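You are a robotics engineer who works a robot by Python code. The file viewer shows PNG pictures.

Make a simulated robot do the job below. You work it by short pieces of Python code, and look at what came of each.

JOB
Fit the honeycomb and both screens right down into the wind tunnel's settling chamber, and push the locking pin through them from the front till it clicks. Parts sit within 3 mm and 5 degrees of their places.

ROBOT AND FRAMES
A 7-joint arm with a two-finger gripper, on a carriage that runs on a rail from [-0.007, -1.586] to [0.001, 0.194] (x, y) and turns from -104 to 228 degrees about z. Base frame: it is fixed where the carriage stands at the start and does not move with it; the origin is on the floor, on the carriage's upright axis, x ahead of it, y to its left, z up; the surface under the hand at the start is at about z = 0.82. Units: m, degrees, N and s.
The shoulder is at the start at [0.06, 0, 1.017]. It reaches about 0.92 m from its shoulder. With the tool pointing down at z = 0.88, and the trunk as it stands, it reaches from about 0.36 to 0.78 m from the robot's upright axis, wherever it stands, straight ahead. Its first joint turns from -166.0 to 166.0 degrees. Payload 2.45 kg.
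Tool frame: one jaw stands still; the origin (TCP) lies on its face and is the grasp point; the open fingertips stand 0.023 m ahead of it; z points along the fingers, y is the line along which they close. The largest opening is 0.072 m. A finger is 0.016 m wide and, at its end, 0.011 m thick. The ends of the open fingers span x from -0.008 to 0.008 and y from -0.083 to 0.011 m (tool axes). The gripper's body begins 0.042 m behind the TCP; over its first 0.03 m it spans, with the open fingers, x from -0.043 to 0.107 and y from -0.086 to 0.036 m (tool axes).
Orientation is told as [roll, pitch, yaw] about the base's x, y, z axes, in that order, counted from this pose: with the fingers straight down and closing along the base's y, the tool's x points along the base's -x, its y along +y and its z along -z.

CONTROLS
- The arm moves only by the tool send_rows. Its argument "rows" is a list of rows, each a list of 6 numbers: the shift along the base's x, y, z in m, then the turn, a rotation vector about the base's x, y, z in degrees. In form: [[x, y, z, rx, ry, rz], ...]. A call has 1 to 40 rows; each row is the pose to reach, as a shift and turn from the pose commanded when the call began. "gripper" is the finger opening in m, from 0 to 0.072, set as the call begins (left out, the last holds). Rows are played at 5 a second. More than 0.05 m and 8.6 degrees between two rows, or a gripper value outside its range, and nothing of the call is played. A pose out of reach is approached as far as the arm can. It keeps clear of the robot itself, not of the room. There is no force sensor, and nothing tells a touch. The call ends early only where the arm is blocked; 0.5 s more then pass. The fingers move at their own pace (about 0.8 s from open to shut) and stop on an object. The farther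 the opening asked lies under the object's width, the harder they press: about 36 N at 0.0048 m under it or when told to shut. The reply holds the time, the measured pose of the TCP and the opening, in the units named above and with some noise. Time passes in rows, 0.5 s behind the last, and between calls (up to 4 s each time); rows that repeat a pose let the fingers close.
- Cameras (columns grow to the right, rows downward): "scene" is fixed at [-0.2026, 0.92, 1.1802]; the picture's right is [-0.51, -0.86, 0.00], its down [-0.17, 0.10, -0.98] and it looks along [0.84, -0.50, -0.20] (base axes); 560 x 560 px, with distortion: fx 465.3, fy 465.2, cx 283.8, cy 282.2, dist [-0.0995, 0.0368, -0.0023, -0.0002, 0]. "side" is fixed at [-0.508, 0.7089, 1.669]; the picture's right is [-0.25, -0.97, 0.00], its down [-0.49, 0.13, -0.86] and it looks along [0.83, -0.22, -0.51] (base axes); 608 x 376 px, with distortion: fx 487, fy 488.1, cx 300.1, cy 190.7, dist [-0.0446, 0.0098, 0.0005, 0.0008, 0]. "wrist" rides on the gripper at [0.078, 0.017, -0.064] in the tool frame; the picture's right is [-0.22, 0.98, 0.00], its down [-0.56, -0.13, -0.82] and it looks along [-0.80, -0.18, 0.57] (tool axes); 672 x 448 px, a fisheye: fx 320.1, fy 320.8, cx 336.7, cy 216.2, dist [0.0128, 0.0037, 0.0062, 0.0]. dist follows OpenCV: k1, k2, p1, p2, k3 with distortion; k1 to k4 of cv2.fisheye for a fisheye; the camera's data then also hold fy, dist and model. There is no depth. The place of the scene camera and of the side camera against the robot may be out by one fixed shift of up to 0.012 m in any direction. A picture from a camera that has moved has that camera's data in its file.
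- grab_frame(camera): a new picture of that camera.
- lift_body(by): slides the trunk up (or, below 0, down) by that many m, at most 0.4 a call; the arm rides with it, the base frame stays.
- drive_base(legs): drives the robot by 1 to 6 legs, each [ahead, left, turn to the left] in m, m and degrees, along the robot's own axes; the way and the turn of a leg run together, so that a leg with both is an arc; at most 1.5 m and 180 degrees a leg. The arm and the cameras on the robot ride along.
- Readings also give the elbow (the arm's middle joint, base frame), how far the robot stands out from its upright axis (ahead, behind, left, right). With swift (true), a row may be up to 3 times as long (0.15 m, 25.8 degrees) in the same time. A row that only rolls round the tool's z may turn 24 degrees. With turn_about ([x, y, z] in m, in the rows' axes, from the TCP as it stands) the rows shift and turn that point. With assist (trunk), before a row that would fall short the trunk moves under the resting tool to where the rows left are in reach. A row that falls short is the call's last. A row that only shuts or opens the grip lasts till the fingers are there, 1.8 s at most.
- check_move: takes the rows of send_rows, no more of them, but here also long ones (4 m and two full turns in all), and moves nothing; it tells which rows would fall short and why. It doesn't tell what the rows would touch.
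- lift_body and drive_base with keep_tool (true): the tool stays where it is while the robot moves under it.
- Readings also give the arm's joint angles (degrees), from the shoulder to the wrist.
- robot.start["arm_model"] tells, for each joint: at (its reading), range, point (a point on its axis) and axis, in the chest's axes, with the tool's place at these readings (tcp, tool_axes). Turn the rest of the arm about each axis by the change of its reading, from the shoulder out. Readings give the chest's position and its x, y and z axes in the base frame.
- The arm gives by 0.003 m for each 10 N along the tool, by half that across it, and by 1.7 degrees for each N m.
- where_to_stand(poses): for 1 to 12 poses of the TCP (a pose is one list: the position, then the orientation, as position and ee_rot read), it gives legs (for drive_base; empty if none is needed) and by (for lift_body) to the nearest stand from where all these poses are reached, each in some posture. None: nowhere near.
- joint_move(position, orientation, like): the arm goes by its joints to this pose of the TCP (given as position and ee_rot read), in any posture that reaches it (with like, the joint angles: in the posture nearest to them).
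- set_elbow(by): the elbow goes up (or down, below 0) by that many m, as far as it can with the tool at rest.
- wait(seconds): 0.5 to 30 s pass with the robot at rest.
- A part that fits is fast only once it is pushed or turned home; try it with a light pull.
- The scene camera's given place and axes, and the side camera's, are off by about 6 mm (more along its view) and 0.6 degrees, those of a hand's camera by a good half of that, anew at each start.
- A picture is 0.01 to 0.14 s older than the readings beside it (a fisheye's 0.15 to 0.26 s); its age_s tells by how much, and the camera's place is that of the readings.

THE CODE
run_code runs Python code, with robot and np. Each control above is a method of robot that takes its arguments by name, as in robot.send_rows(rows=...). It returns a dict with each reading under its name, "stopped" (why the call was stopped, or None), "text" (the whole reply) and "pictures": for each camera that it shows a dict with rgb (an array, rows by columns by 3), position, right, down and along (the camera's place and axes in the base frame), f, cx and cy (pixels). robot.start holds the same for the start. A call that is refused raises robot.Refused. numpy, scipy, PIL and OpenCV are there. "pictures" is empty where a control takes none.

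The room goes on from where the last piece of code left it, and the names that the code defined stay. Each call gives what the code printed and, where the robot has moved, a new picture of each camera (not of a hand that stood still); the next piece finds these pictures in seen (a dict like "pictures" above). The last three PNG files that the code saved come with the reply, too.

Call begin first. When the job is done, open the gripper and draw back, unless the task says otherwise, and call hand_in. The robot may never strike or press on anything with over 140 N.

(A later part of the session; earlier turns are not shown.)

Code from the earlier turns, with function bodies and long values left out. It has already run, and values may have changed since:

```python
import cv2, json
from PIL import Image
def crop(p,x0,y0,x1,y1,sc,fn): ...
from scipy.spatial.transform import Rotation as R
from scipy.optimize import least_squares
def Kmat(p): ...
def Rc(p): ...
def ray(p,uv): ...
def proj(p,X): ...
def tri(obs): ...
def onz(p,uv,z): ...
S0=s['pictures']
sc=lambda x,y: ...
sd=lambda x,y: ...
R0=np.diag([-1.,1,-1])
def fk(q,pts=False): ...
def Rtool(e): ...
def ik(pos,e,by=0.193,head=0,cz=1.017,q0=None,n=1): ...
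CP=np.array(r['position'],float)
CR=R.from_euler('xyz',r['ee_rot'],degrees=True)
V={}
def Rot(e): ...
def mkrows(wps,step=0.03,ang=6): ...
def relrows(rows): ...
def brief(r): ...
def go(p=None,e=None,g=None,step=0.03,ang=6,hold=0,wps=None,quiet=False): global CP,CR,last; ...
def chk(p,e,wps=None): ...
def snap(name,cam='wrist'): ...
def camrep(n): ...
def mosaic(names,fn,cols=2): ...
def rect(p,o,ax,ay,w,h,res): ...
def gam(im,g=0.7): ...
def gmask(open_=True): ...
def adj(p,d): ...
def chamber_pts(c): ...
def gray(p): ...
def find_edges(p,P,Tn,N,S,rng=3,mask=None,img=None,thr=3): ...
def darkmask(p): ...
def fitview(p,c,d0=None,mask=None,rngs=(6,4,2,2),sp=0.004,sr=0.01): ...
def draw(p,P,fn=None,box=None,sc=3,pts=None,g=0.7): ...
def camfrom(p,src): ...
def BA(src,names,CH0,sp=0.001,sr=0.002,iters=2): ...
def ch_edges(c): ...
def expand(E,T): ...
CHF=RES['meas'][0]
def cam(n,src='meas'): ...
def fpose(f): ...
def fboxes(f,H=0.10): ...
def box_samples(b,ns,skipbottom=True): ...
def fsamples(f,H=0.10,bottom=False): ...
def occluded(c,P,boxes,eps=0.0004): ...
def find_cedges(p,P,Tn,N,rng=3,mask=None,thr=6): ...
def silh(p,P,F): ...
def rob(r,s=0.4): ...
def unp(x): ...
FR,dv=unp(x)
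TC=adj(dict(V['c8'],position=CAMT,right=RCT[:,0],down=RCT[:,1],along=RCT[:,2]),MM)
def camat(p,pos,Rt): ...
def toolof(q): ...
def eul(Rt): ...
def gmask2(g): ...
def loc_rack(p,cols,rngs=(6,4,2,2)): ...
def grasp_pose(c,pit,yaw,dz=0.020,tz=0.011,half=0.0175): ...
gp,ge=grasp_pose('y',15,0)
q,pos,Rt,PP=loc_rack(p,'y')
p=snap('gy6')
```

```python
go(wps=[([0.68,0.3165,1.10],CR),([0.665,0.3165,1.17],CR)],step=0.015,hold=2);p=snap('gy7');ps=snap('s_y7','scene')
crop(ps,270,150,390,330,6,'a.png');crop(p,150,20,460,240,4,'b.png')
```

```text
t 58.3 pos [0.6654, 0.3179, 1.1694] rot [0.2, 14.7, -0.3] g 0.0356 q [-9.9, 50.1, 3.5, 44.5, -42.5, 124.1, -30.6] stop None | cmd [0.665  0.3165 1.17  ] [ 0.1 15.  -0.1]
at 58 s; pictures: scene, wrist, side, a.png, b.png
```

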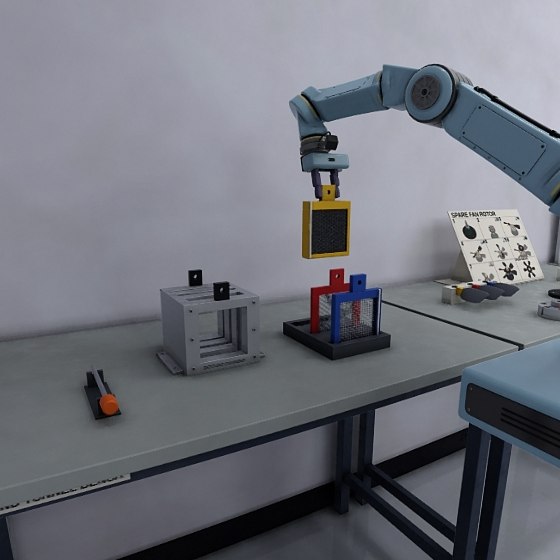

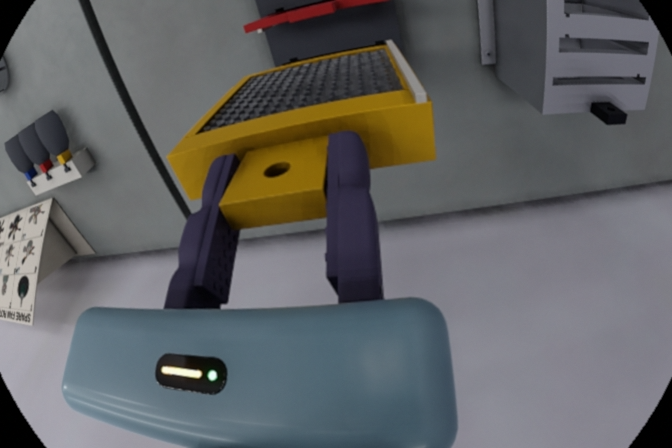

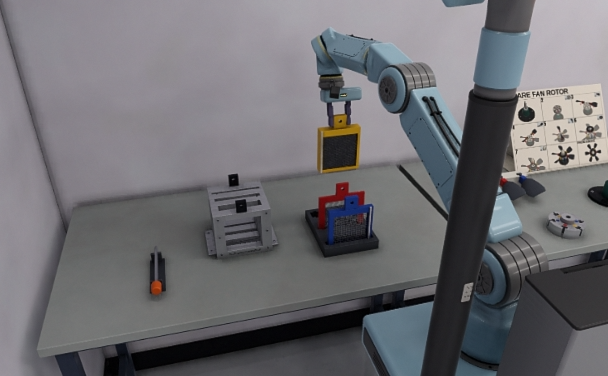

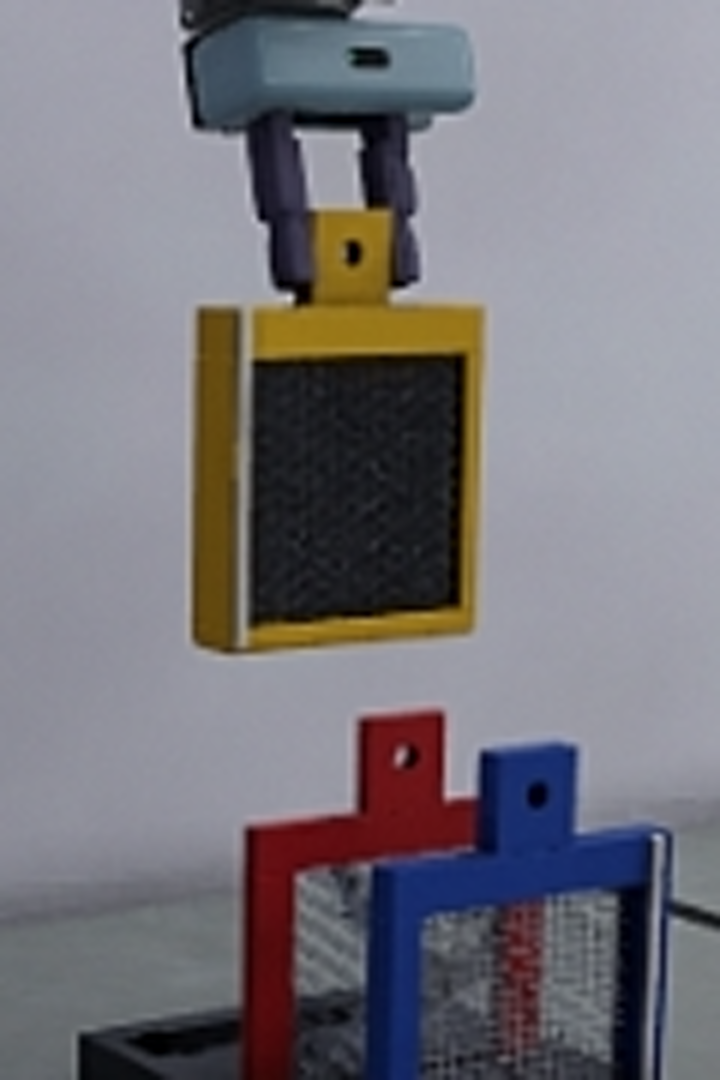

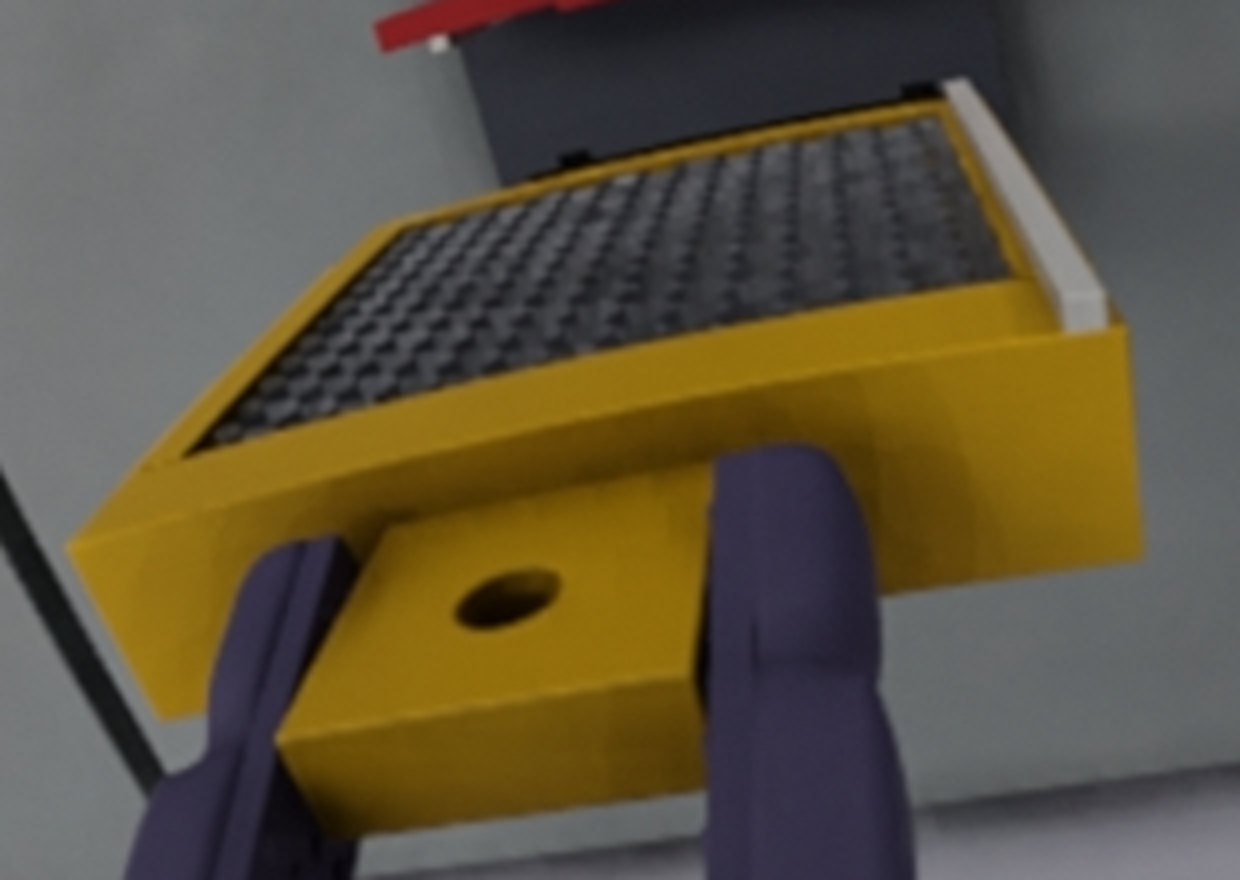

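```python
q4,pos4,Rt4,_=loc_rack(V['gy4'],'y')
Rm,o=fpose(FR['y'])
q=dict(q4,rgb=V['gy7']['rgb'])
im=gam(rect(q,o+Rm@np.array([-0.0125,0.07,0.045]),Rm@[0,-1,0],Rm@[0,0,-1],700,950,0.0002),0.6)
for k in range(0,950,50): cv2.line(im,(0,k),(8,k),(0,255,0),1);cv2.putText(im,str(45-k//5),(10,k+4),0,0.4,(0,255,0),1)
for k in range(0,700,50): cv2.line(im,(k,0),(k,8),(0,255,0),1);cv2.putText(im,str(70-k//5),(k-8,20),0,0.4,(0,255,0),1)
Image.fromarray(im).save('a.png')
# calibrate fixed cameras on the chamber + frames
def ch_boxes(c):
    Rm=R.from_euler('z',c['yaw']).as_matrix();o=np.array([c['x'],c['y'],c['z']])
    return [(Rm,o,np.array([-c['hx'],-c['hy'],-0.13]),np.array([c['hx'],c['hy'],0])),
            (Rm,o,np.array([-0.080,-0.013,0]),np.array([-0.070,0.013,0.032])),(Rm,o,np.array([0.070,-0.013,0]),np.array([0.080,0.013,0.032]))]
FIX={}
for cn in ('scene','side'):
    p=S0[cn];boxes=ch_boxes(CHF)+sum([fboxes(FR[c]) for c in 'bry'],[])
    SS=[np.concatenate(z) for z in zip(*([fsamples(FR[c]) for c in 'bry']+[box_samples(b,(8,8,8) if i==0 else (2,3,4)) for i,b in enumerate(ch_boxes(CHF))]))]
    pts=[([0.5876,0.5916,0.979],(605,200),(556,279)),([0.7376,0.5906,0.979],(502,146),(517,149)),([0.6855,0.301,0.9755],(998,124),(1022,135)),([0.536,0.3018,0.9755],(1158,169),(1109,262)),([0.588,0.6696,0.9597],(458,262),(414,337)),([0.587,0.5136,0.9597],(757,224),(702,295))]
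    X=np.array([a[0] for a in pts]);U=np.array([sc(*a[1]) if cn=='scene' else sd(*a[2]) for a in pts])
    d=least_squares(lambda x:np.r_[(proj(adj(p,x),X)-U).ravel()/0.5,x/np.r_[[0.008]*3,[0.01]*3]],np.zeros(6),x_scale=0.001).x
    for rng in (2,1.5):
        q=adj(p,d);e,nn,ok=find_cedges(q,*SS[:3],rng);ok&=silh(q,SS[0],SS[3])&~occluded(q['position'],SS[0],boxes)
        r=least_squares(lambda x:np.r_[rob(np.sum((proj(adj(p,x),SS[0][ok])-e[ok])*nn[ok],1)),x/np.r_[[0.008]*3,[0.01]*3]],d,x_scale=0.001);d=r.x
    print(cn,d[:3]*1000,np.degrees(d[3:]),ok.sum(),np.median(np.abs(r.fun)));FIX[cn]=d
    draw(adj(p,d),SS[0][ok],'b.png' if cn=='scene' else 'c.png',(140,250,400,390) if cn=='scene' else (190,155,400,270),5)
```

```text
vision tool [0.6936 0.3189 0.9855] [ 0.17 14.8  -0.42] vis-meas [-0.5 -0.4  2.5] n 38
scene [ -4.1219  13.1108 -13.3308] [-0.17   -0.3182 -0.6146] 187 0.46760561695403813
side [-10.8093   6.4477   2.5905] [0.3138 0.0744 0.2064] 191 0.4007441015186581
at 58 s; pictures: a.png, b.png, c.png
```

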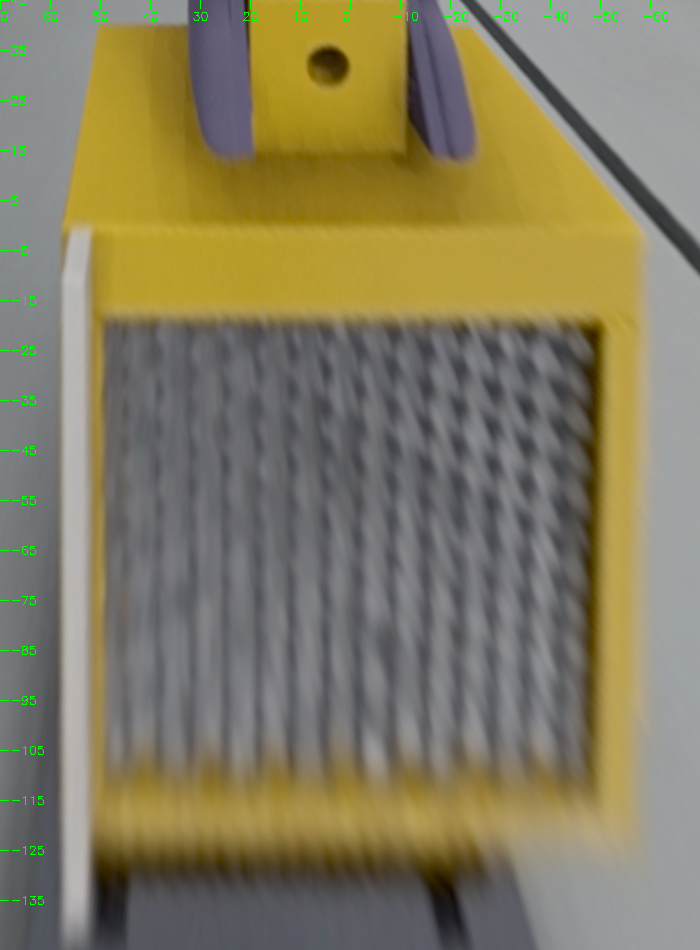

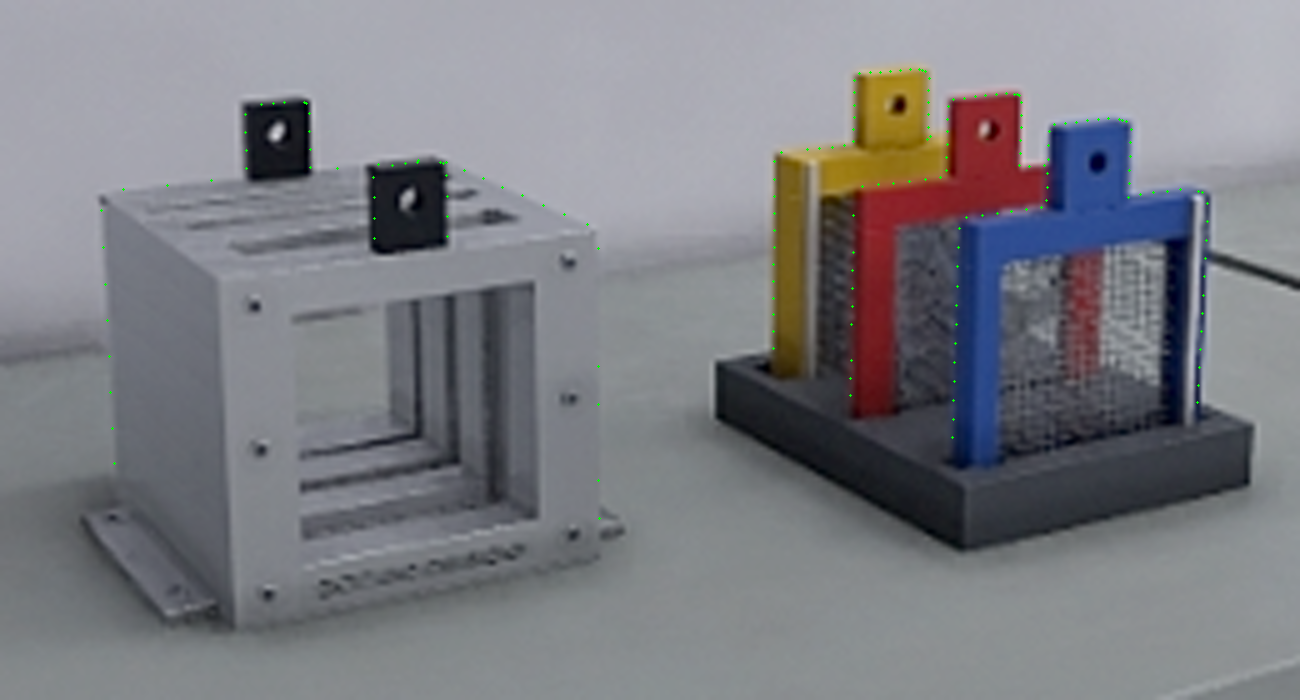

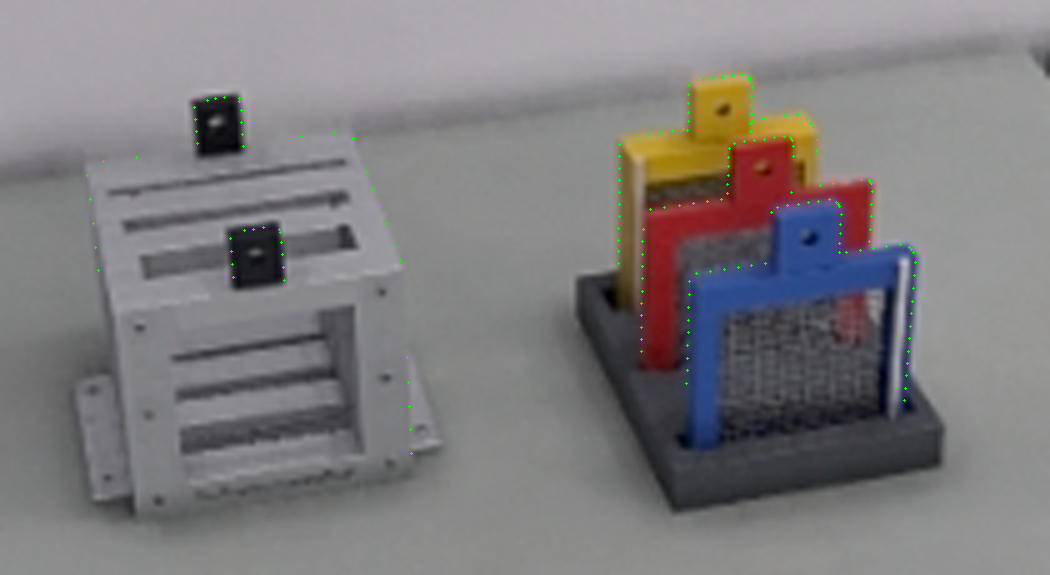

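```python
HR=Rt4.T@Rm; Ho=Rt4.T@(o-pos4)     # frame pose in tool
print(Ho,R.from_matrix(HR).as_euler('xyz',degrees=True))
def fixcam(n,cn): return adj(V[n] if isinstance(n,str) else n,FIX[cn])
p=V['gy7'];Rt=p['mr'].as_matrix()@R0;Rw=Rt@HR;ow=p['mp']+Rt@Ho
im=gam(rect(fixcam('s_y7','scene'),ow+Rw@np.array([-0.0125,0.09,0.045]),Rw@[0,-1,0],Rw@[0,0,-1],800,950,0.0002),0.7)
for k in range(0,950,25): cv2.line(im,(0,k),(800,k),(0,255,0),1) if k in(225,850) else None;cv2.putText(im,str(45-k//5),(10,k+4),0,0.4,(0,255,0),1)
for k in range(0,800,50): cv2.line(im,(k,0),(k,8),(0,255,0),1);cv2.putText(im,str(90-k//5),(k-8,20),0,0.4,(0,255,0),1)
Image.fromarray(im).save('a.png')
W=[([0.62,0.36,1.17],[0,15,45]),([0.61,0.40,1.17],[0,15,90]),([0.61,0.42,1.17],[0,15,135]),([0.62,0.45,1.17],[0,15,179.6])]
chk(None,None,W)
```

```text
[-0.0046 -0.0181  0.0294] [179.7213  14.3252 179.7882]
every row is in reach
at 58 s; pictures: scene, wrist, side, a.png
```

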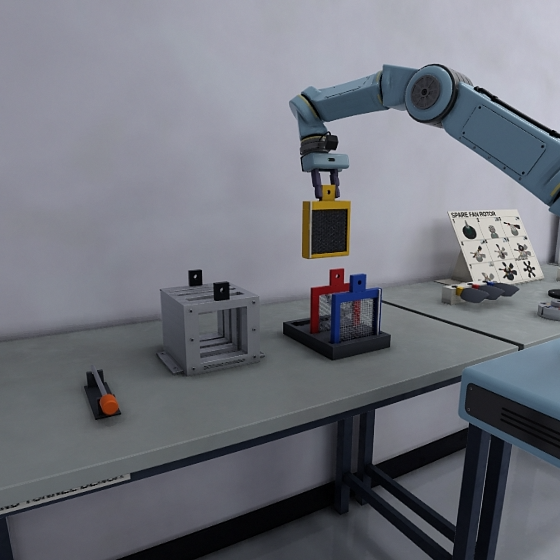

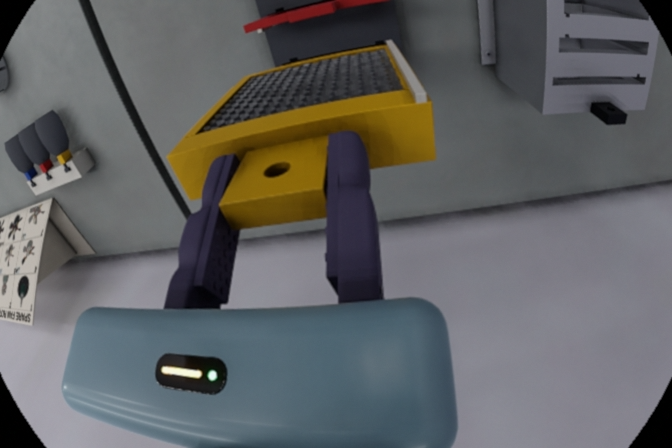

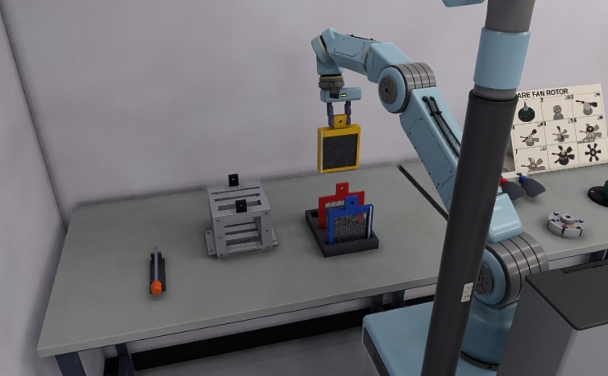

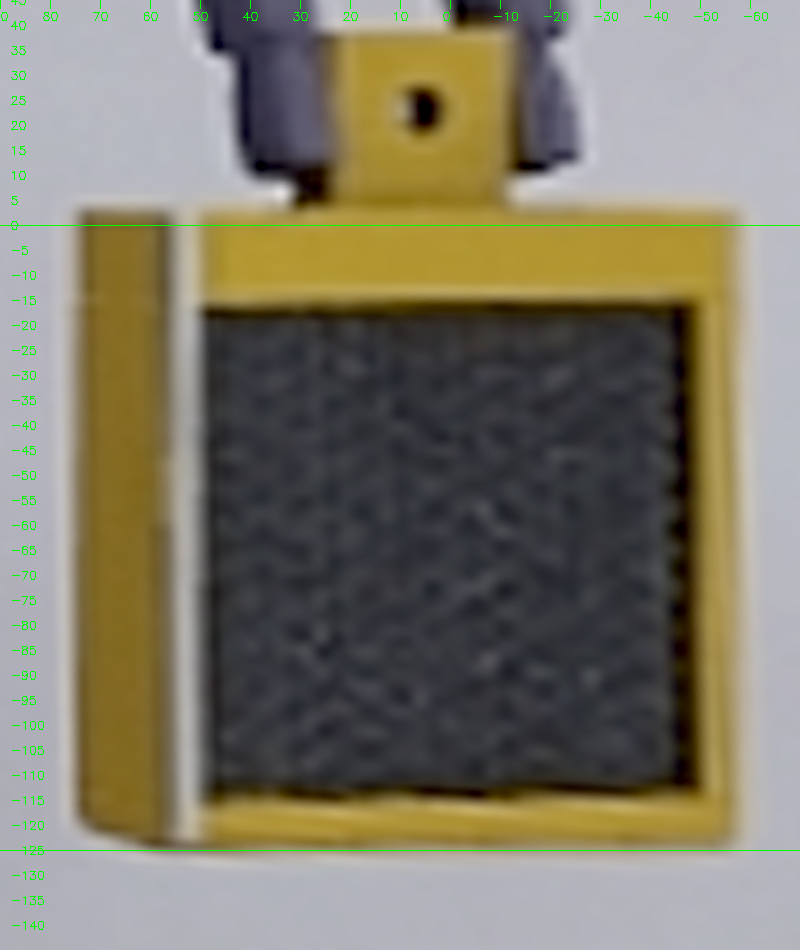

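```python
go([0.61,0.40,1.17],[0,15,57],ang=5,hold=2);ps=snap('s_y8','scene')
u=proj(fixcam(ps,'scene'),[0.61,0.40,1.08])[0].astype(int);crop(ps,u[0]-35,u[1]-55,u[0]+35,u[1]+45,9,'a.png')
go(wps=W[1:],ang=5,hold=3);snap('y9')
```

```text
t 61.1 pos [0.61, 0.4003, 1.1708] rot [0.2, 15.0, 56.9] g 0.0356 q [-17.9, 42.8, 12.0, 59.6, -51.7, 111.8, -64.5] stop None | cmd [0.61 0.4  1.17] [ 0. 15. 57.]
t 66.8 pos [0.6227, 0.4519, 1.1688] rot [0.0, 15.1, 179.4] g 0.0356 q [-5.4, 38.5, 38.5, 75.6, -56.4, 74.9, -152.0] stop None | cmd [0.62 0.45 1.17] [  0.   15.  179.6]
at 67 s; pictures: scene, wrist, side, a.png
```

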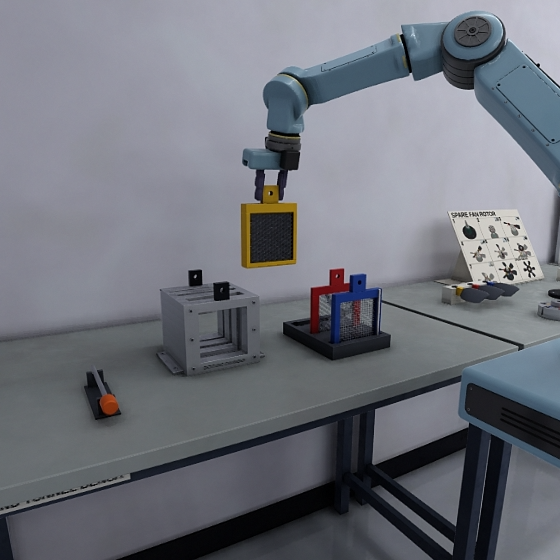

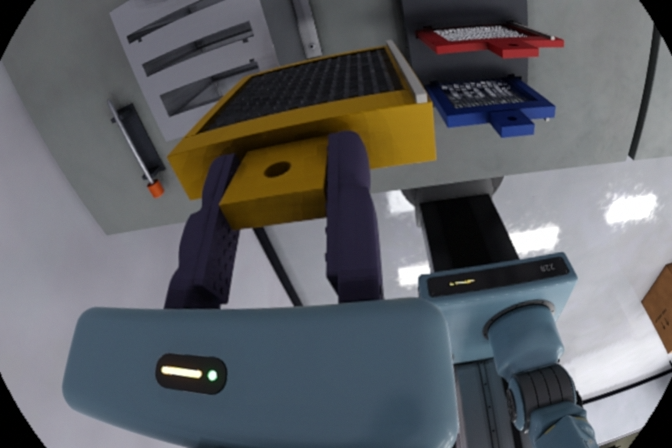

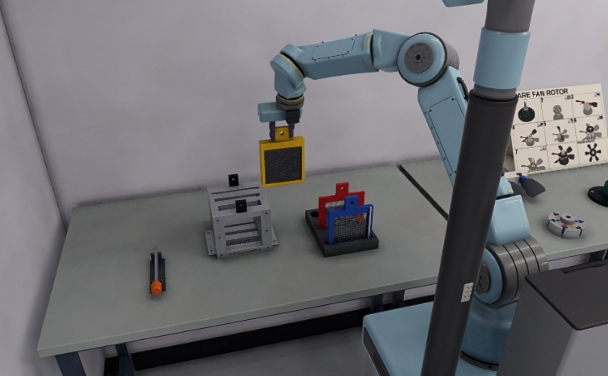

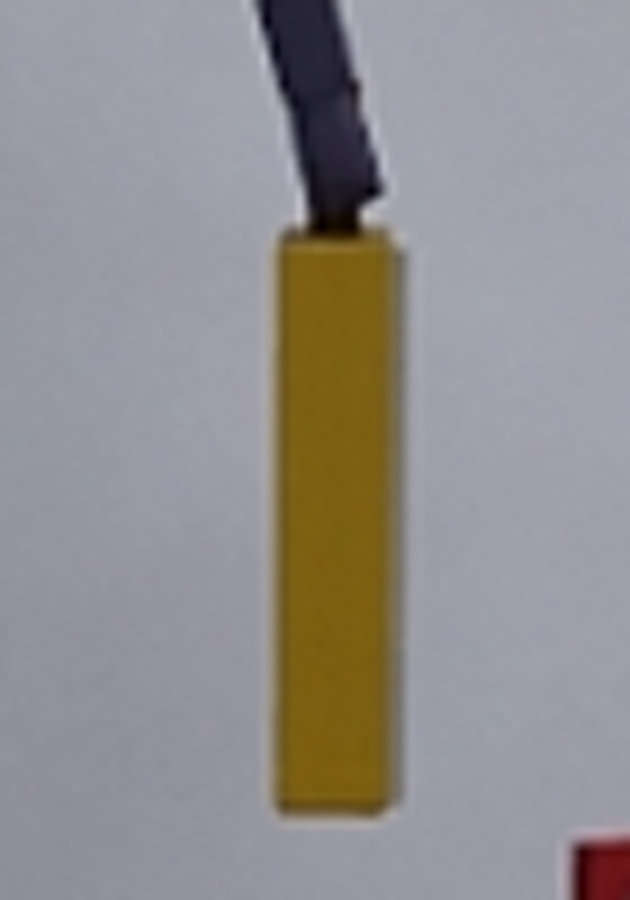

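```python
def local_samples(f,H):
    g=dict(f,x=0,y=0,z=0,yaw=0,pit=0,rol=0);return fsamples(g,H,True),fboxes(g,H)
def xf(Rm,o,S): return [S[0]@Rm.T+o,S[1]@Rm.T+o,S[2]@Rm.T+o,S[3]@Rm.T]
def fit_scene_H(ps,pw,f,H=0.128):
    q=fixcam(ps,'scene');Rt=pw['mr'].as_matrix()@R0;Rw=Rt@HR;ow=pw['mp']+Rt@Ho
    x=np.r_[np.zeros(6),H]
    def pose(x): return R.from_rotvec(x[3:6]).as_matrix()@Rw,ow+x[:3]
    for rng in (3,2,1.5):
        S,B=local_samples(f,x[6]);Rm,o=pose(x);S=xf(Rm,o,S);B=[(Rm,o,b[2],b[3]) for b in B]
        e,nn,ok=find_cedges(q,*S[:3],rng);ok&=silh(q,S[0],S[3])&~occluded(q['position'],S[0],B);ok[-48:]=False
        def fn(x):
            Rm,o=pose(x);P=local_samples(f,x[6])[0][0]@Rm.T+o
            return np.r_[rob(np.sum((proj(q,P[ok])-e[ok])*nn[ok],1)),x[:3]/0.003,x[3:6]/0.01]
        x=least_squares(fn,x,x_scale=0.001).x
    print('shift',(x[:3]*1000).round(1),np.degrees(x[3:6]).round(2),'H',round(x[6]*1000,1),ok.sum(),'frame up axis',pose(x)[0][:,2])
    return x
fit_scene_H(V['s_y7'],V['gy7'],FR['y']);fit_scene_H(seen['scene'],V['y9'],FR['y']);
def held_edges(f,H):
    t,w,tt,tw,th=f['t']-.0003,f['w']-.0002,f['tt']-.0003,f['tw'],f['th'];E=[]
    def L(a,b,n): E.append((a,b,[0,0,1],0,n))
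    L([-t,-w+.004,0],[-t,w-.012,0],14)           # top front
    L([t,-w+.004,0],[t,-0.036,0],5);L([t,0.036,0],[t,w-.004,0],5)   # top back
    L([-t+.002,-w,0],[t-.002,-w,0],4);L([-t+.002,w,0],[t-.002,w,0],4)
    L([-t,-w,-.004],[-t,-w,-H+.006],14)
    if not f.get('ribp'): L([-t,w,-.004],[-t,w,-H+.006],14)
    L([-t,-.045,-.018],[-t,.045,-.018],12)
    L([-t,-w+.015,-H],[-t,w-.015,-H],20)
    L([tt,-tw+.003,th],[tt,tw-.003,th],6);L([-tt,-tw+.003,th],[-tt,tw-.003,th],6)
    return expand(E,lambda P:P)
def fit_held(p,f,H,HR0,Ho0,rngs=(4,2,1.5),mask=None,free_H=False):
    q=dict(TC,rgb=p['rgb']);x=np.r_[np.zeros(6),H];mask=gmask2(p['g']) if mask is None else mask
    def pose(x): return HR0@R.from_rotvec(x[3:6]).as_matrix(),Ho0+HR0@x[:3]
    for rng in rngs:
        Rm,o=pose(x);S=[a@Rm.T+o for a in held_edges(f,x[6])[:3]]
        e,nn,ok=find_cedges(q,*S,rng,mask,thr=4)
        def fn(x):
            Rm,o=pose(x);P=held_edges(f,x[6])[0]@Rm.T+o
            return np.r_[rob(np.sum((proj(q,P[ok])-e[ok])*nn[ok],1),0.25*rng),x[:3]/0.002,x[3:6]/0.02,(x[6]-H)/(0.005 if free_H else 1e-5)]
        r=least_squares(fn,x,x_scale=0.001);x=r.x
    Rm,o=pose(x)
    print('held: shift',(x[:3]*1000).round(1),'rot',np.degrees(x[3:6]).round(2),'H',round(x[6]*1000,1),ok.sum(),np.median(np.abs(r.fun)).round(2))
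    return Rm,o,(held_edges(f,x[6])[0]@Rm.T+o)[ok],q
FR['y']['ribp']=1
for n in ('gy6','gy7','y9'):
    fit_held(V[n],FR['y'],0.126,HR,Ho,free_H=True)
    Rm,o,PP,q=fit_held(V[n],FR['y'],0.126,HR,Ho)
draw(q,PP,'a.png',(150,20,460,240),4);
```

```text
shift [-0.7  1.5  2.7] [-0.21 -0.26 -0.37] H 127.7 43 frame up axis [0.0021 0.0042 1.    ]
shift [-2.   1.7  0.7] [-0.44  0.29 -0.34] H 127.8 49 frame up axis [-0.0085  0.0039  1.    ]
held: shift [-0.4 -0.   0.8] rot [0.61 0.06 0.03] H 121.7 80 0.33
held: shift [-0.3  0.1  0.5] rot [ 0.11 -0.28 -0.23] H 126.0 79 0.35
held: shift [-0.5 -0.1  0.8] rot [0.72 0.01 0.09] H 122.3 78 0.32
held: shift [-0.4  0.   0.6] rot [ 0.29 -0.28 -0.15] H 126.0 77 0.26
held: shift [-0.6  0.1  1. ] rot [ 0.68 -0.1   0.07] H 114.1 79 0.27
held: shift [-0.6  0.3  1.1] rot [-0.7  -1.13 -0.48] H 126.0 79 0.61
at 67 s; pictures: a.png
```

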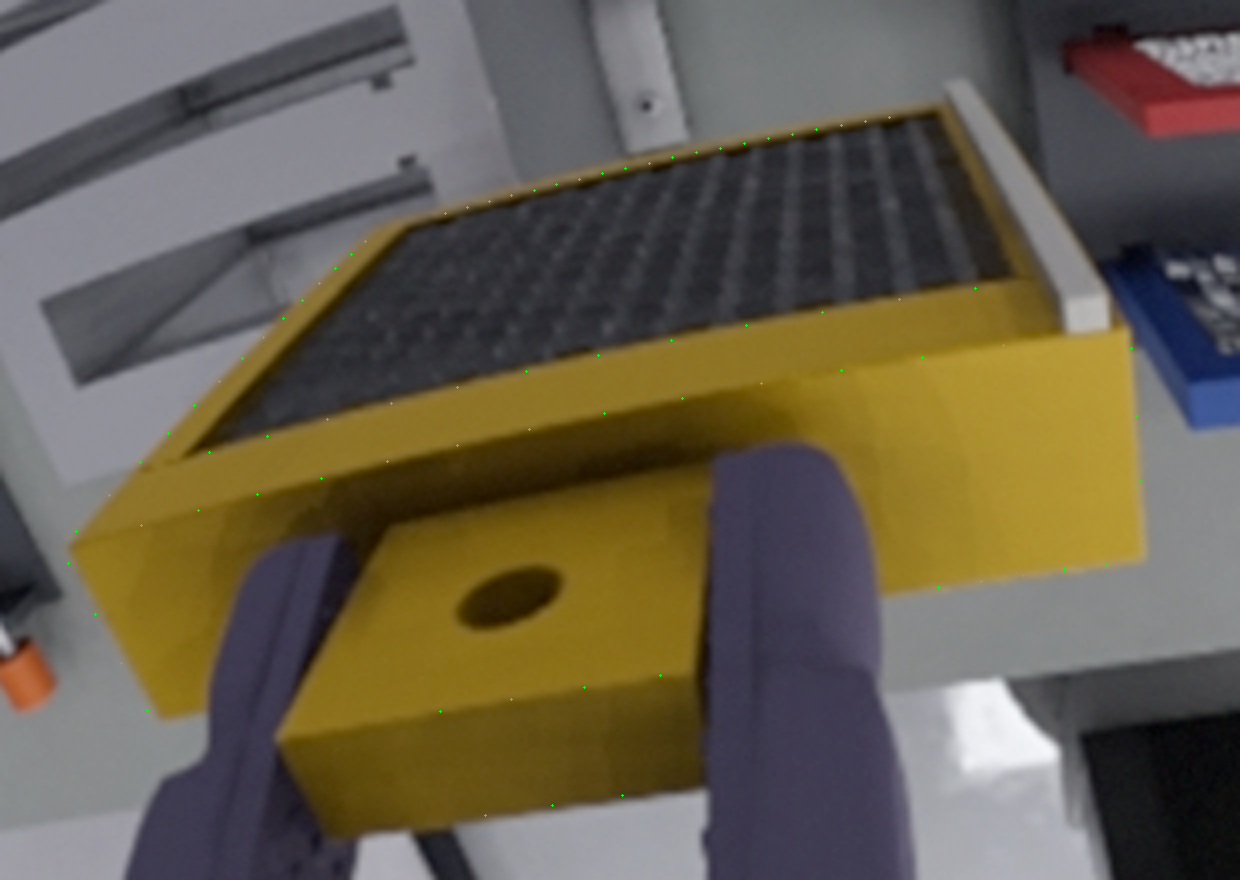

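```python
Rm,o,PP,q=fit_held(V['gy7'],FR['y'],0.124,HR,Ho);HRy,Hoy=Rm,o
HH=0.128
RCH=R.from_euler('z',CHF['yaw']).as_matrix();OCH=np.array([CHF['x'],CHF['y'],CHF['z']])
def slot_pose(i,flip,gap,HR,Ho):
    Rf=RCH@(R.from_euler('z',180,degrees=True).as_matrix() if flip else np.eye(3))
    of=OCH+RCH@np.array([CHF['x'+i],0,HH+gap])
    Rt=Rf@HR.T;return of-Rt@Ho,R.from_matrix(Rt@R0.T)
tp,tr=slot_pose('1',True,0.012,HRy,Hoy);print(tp,tr.as_euler('xyz',degrees=True))
go(wps=[(tp+[0,0,0.04],tr)],step=0.02)
go(tp,tr,step=0.01,hold=3);p=snap('y10');ps=snap('s_y10','scene')
crop(ps,150,200,280,320,8,'a.png');crop(p,180,0,460,160,4,'b.png')
```

```text
held: shift [-0.4 -0.   0.8] rot [ 0.53 -0.11 -0.01] H 124.0 78 0.31
[0.624  0.5731 1.1284] [ -0.3112  14.4334 179.3425]
t 68.7 pos [0.6242, 0.5739, 1.1666] rot [-0.3, 14.5, 179.3] g 0.0356 q [-23.1, 48.8, 33.3, 53.5, -61.8, 88.3, -153.7] stop None | cmd [0.624  0.5731 1.1684] [ -0.3  14.4 179.3]
t 70.5 pos [0.6252, 0.5749, 1.1273] rot [-0.1, 14.4, 179.3] g 0.0356 q [-21.3, 50.7, 35.8, 58.3, -63.3, 82.6, -148.1] stop None | cmd [0.624  0.5731 1.1284] [ -0.3  14.4 179.3]
at 71 s; pictures: scene, wrist, side, a.png, b.png
```

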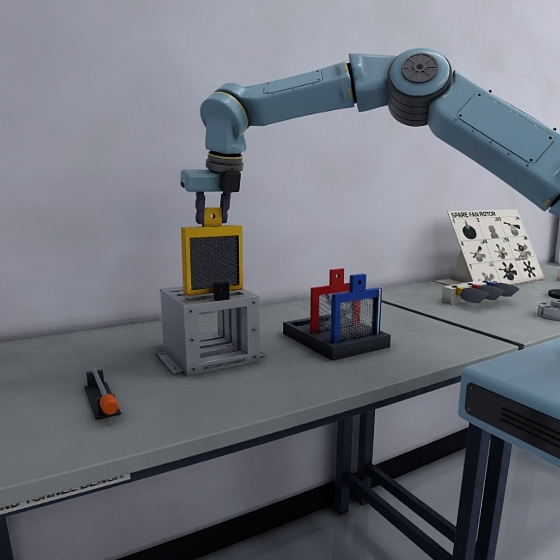

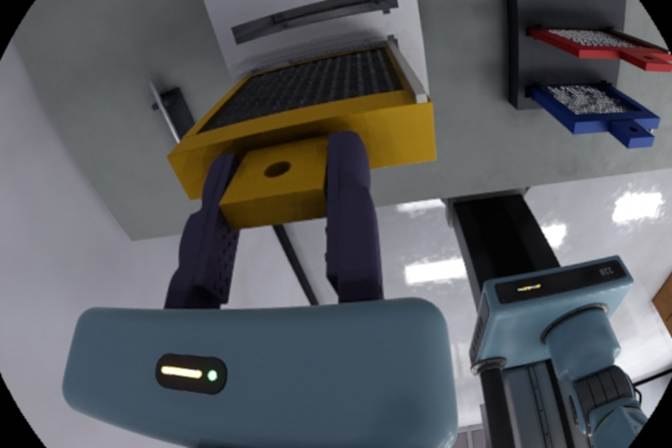

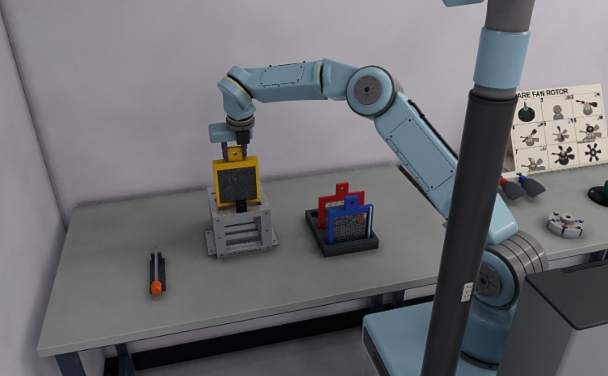

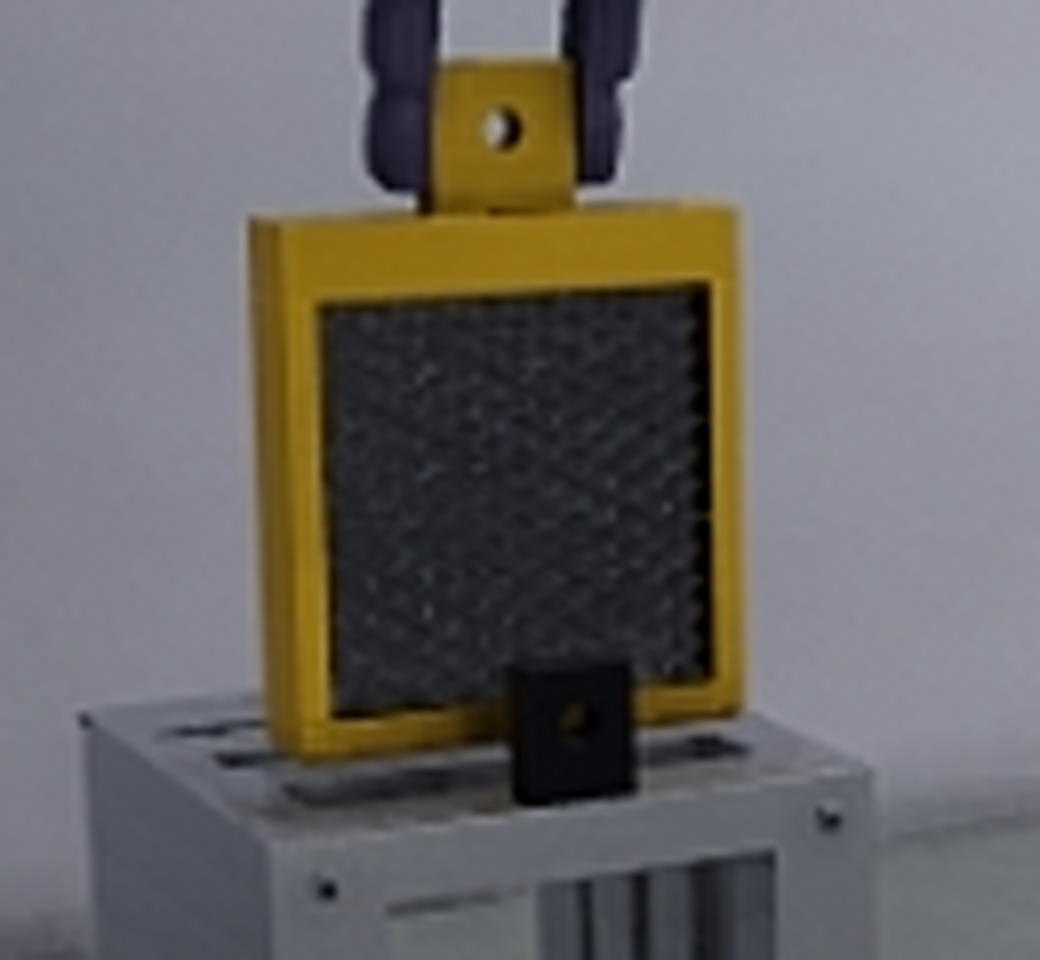

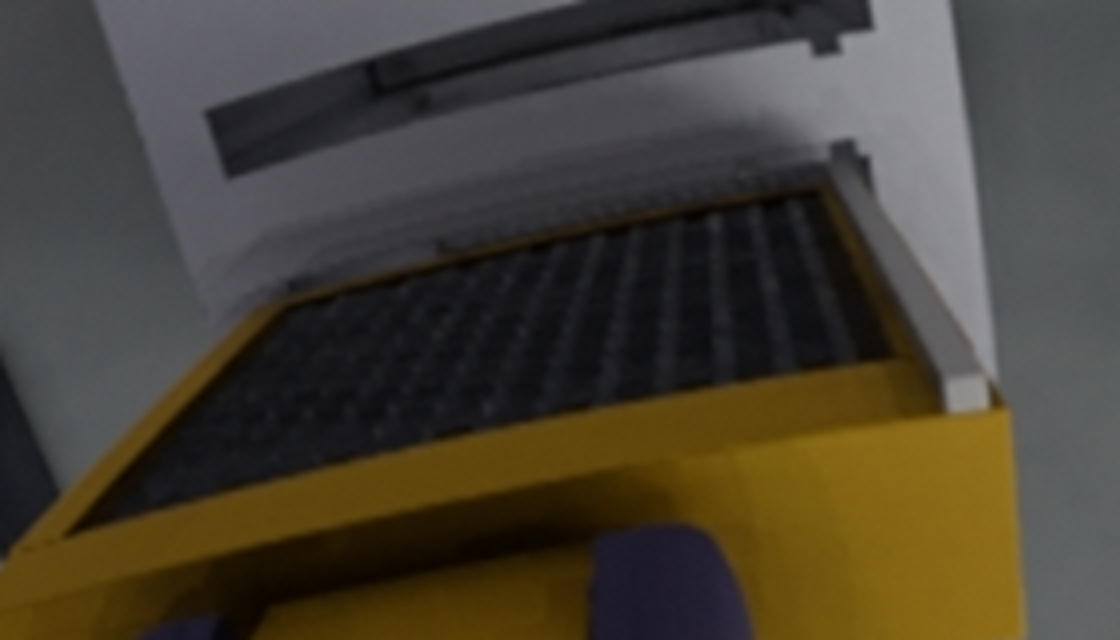

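```python
def heldmask(f,HR,Ho,g):
    m=gmask2(g)
    for ex,b in zip((0.004,0.001),local_samples(f,HH)[1]):
        lo=b[2]-[ex,0.001,0];hi=b[3]+[ex,0.001,0]
        P=box_samples((HR,Ho,lo,hi),(4,20,20),False)[0]
        cv2.fillConvexPoly(m,cv2.convexHull(proj(TC,P).astype(np.int32)),1)
    return m
INS=[]   # boxes of inserted frames
def loc_ch(p,mask,rngs=(4,2,2),skip=''):
    c0=cam(p);d=np.zeros(6);P,Tn,N,S=ch_edges(CHF)
    vis=~occluded(c0['position'],P+[0,0,0.0003],ch_boxes(CHF)[1:]+INS,eps=-0.002)
    for rng in rngs:
        e,nn,ok=find_edges(adj(c0,d),P,Tn,N,S,rng,mask,thr=4);ok&=vis
        r=least_squares(lambda x:np.r_[rob(np.sum((proj(adj(c0,x),P[ok])-e[ok])*nn[ok],1),0.2*rng),x/np.r_[[0.001]*3,[0.002]*3]],d,x_scale=0.001);d=r.x
    q=adj(c0,d);pos,Rt=toolof(q)
    print('tool',pos,eul(Rt).round(2),'vis-meas',((pos-p['mp'])*1000).round(1),'n',ok.sum(),np.median(np.abs(r.fun)).round(2))
    return q,pos,Rt,P[ok]
def relslot(i,flip,Rw,ow,tag=''):
    Rl=RCH.T@Rw@(R.from_euler('z',180,degrees=True).as_matrix() if flip else np.eye(3))
    top=RCH.T@(ow-OCH)-[CHF['x'+i],0,0];bot=top-Rl[:,2]*HH;e=R.from_matrix(Rl).as_euler('xyz',degrees=True)
    print(tag,'bottom',(bot*1000).round(1),'top',(top*1000).round(1),'rpy',e.round(2));return bot,top,e
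def fit_fixed(views,f,Rw,ow,extra=[]):
    x=np.zeros(6)
    def pose(x): return R.from_rotvec(x[3:6]).as_matrix()@Rw,ow+x[:3]
    S0_,B0=local_samples(f,HH-0.0003)
    for rng in (2,1.5):
        Rm,o=pose(x);S=xf(Rm,o,S0_);B=[(Rm,o,b[2],b[3]) for b in B0];obs=[]
        for q in views:
            e,nn,ok=find_cedges(q,*S[:3],rng);ok&=silh(q,S[0],S[3])&~occluded(q['position'],S[0],B)&~occluded(q['position'],S[0],ch_boxes(CHF)+INS,eps=-0.002);ok[-48:]=False;obs.append((q,e,nn,ok))
        def fn(x):
            Rm,o=pose(x);P=S0_[0]@Rm.T+o
            return np.concatenate([rob(np.sum((proj(q,P[ok])-e[ok])*nn[ok],1)) for q,e,nn,ok in obs]+[x[:3]/0.003,x[3:6]/0.01])
        x=least_squares(fn,x,x_scale=0.001).x
    return pose(x)
q,pos,Rt,PP=loc_ch(p,heldmask(FR['y'],HRy,Hoy,p['g']))
relslot('1',True,Rt@HRy,pos+Rt@Hoy,'wrist')
relslot('1',True,*fit_fixed([fixcam(seen['scene'],'scene'),fixcam(seen['side'],'side')],FR['y'],Rt@HRy,pos+Rt@Hoy),'fixed')
draw(q,PP,'a.png',(180,0,460,120),5,g=0.5);
```

```text
tool [0.6249 0.5753 1.1276] [ -0.14  14.39 179.31] vis-meas [-0.3  0.4  0.3] n 36 0.19
wrist bottom [ 0.8  1.7 11.1] top [  0.9   2.1 139.1] rpy [-0.17  0.05 -0.07]
fixed bottom [3.3 2.9 8.8] top [  2.6   3.3 136.8] rpy [-0.18 -0.32 -0.42]
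at 71 s; pictures: a.png
```

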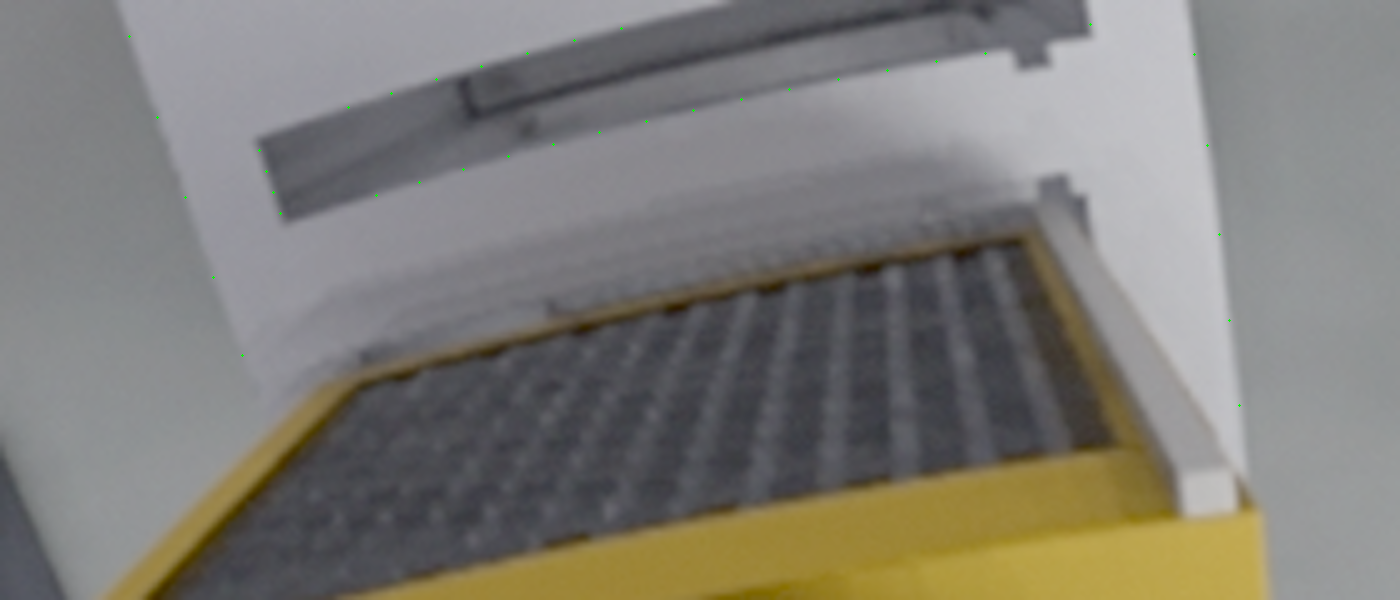

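```python
go(CP+[-0.0008,-0.002,-0.005],CR,step=0.003,hold=3);p=snap('y11')
q,pos,Rt,PP=loc_ch(p,heldmask(FR['y'],HRy,Hoy,p['g']))
relslot('1',True,Rt@HRy,pos+Rt@Hoy,'wrist')
relslot('1',True,*fit_fixed([fixcam(snap('t','scene'),'scene'),fixcam(snap('t2','side'),'side')],FR['y'],Rt@HRy,pos+Rt@Hoy),'fixed')
Rw=Rt@HRy;ow=pos+Rt@Hoy
def grid(im,x0,dx,y0,dy,res):
    im=im.copy();st=int(round(0.005/res))
    for k in range(0,im.shape[1],st): cv2.line(im,(k,0),(k,10),(0,255,0),1);cv2.putText(im,'%d'%round(x0+dx*k*res*1000),(k-8,22),0,0.4,(0,255,0),1)
    for k in range(0,im.shape[0],st): cv2.line(im,(0,k),(10,k),(0,255,0),1);cv2.putText(im,'%d'%round(y0+dy*k*res*1000),(12,k+4),0,0.4,(0,255,0),1)
    return im
a=grid(gam(rect(q,ow+Rw@np.array([-0.0155,0.07,0.01]),Rw@[0,-1,0],Rw@[0,0,-1],200,900,0.0002),0.5),70,-1,10,-1,0.0002)
b=grid(gam(rect(q,ow+Rw@np.array([-0.0125,0.07,0.01]),Rw@[0,-1,0],Rw@[0,0,-1],700,900,0.0002),0.5),70,-1,10,-1,0.0002)
Image.fromarray(np.hstack([a,b])).save('a.png')
c=grid(gam(rect(q,OCH+RCH@np.array([0.015,0.07,0]),RCH@[0,-1,0],RCH@[-1,0,0],1400,600,0.0001),0.5),70,-1,15,-1,0.0001)
Image.fromarray(c).save('b.png')
```

```text
t 71.6 pos [0.6237, 0.5737, 1.1234] rot [-0.1, 14.3, 179.3] g 0.0356 q [-20.8, 50.5, 36.0, 59.7, -63.1, 81.4, -147.1] stop None | cmd [0.6232 0.5711 1.1234] [ -0.3  14.4 179.3]
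tool [0.6238 0.5733 1.1229] [ -0.08  14.31 179.32] vis-meas [ 0.1 -0.4 -0.5] n 34 0.16
wrist bottom [-0.5 -0.5  6.4] top [ -0.2   0.  134.4] rpy [-0.23  0.12 -0.08]
fixed bottom [-0.9  1.4  4.3] top [  0.4   1.3 132.3] rpy [ 0.03  0.6  -0.47]
at 72 s; pictures: scene, wrist, side, a.png, b.png
```

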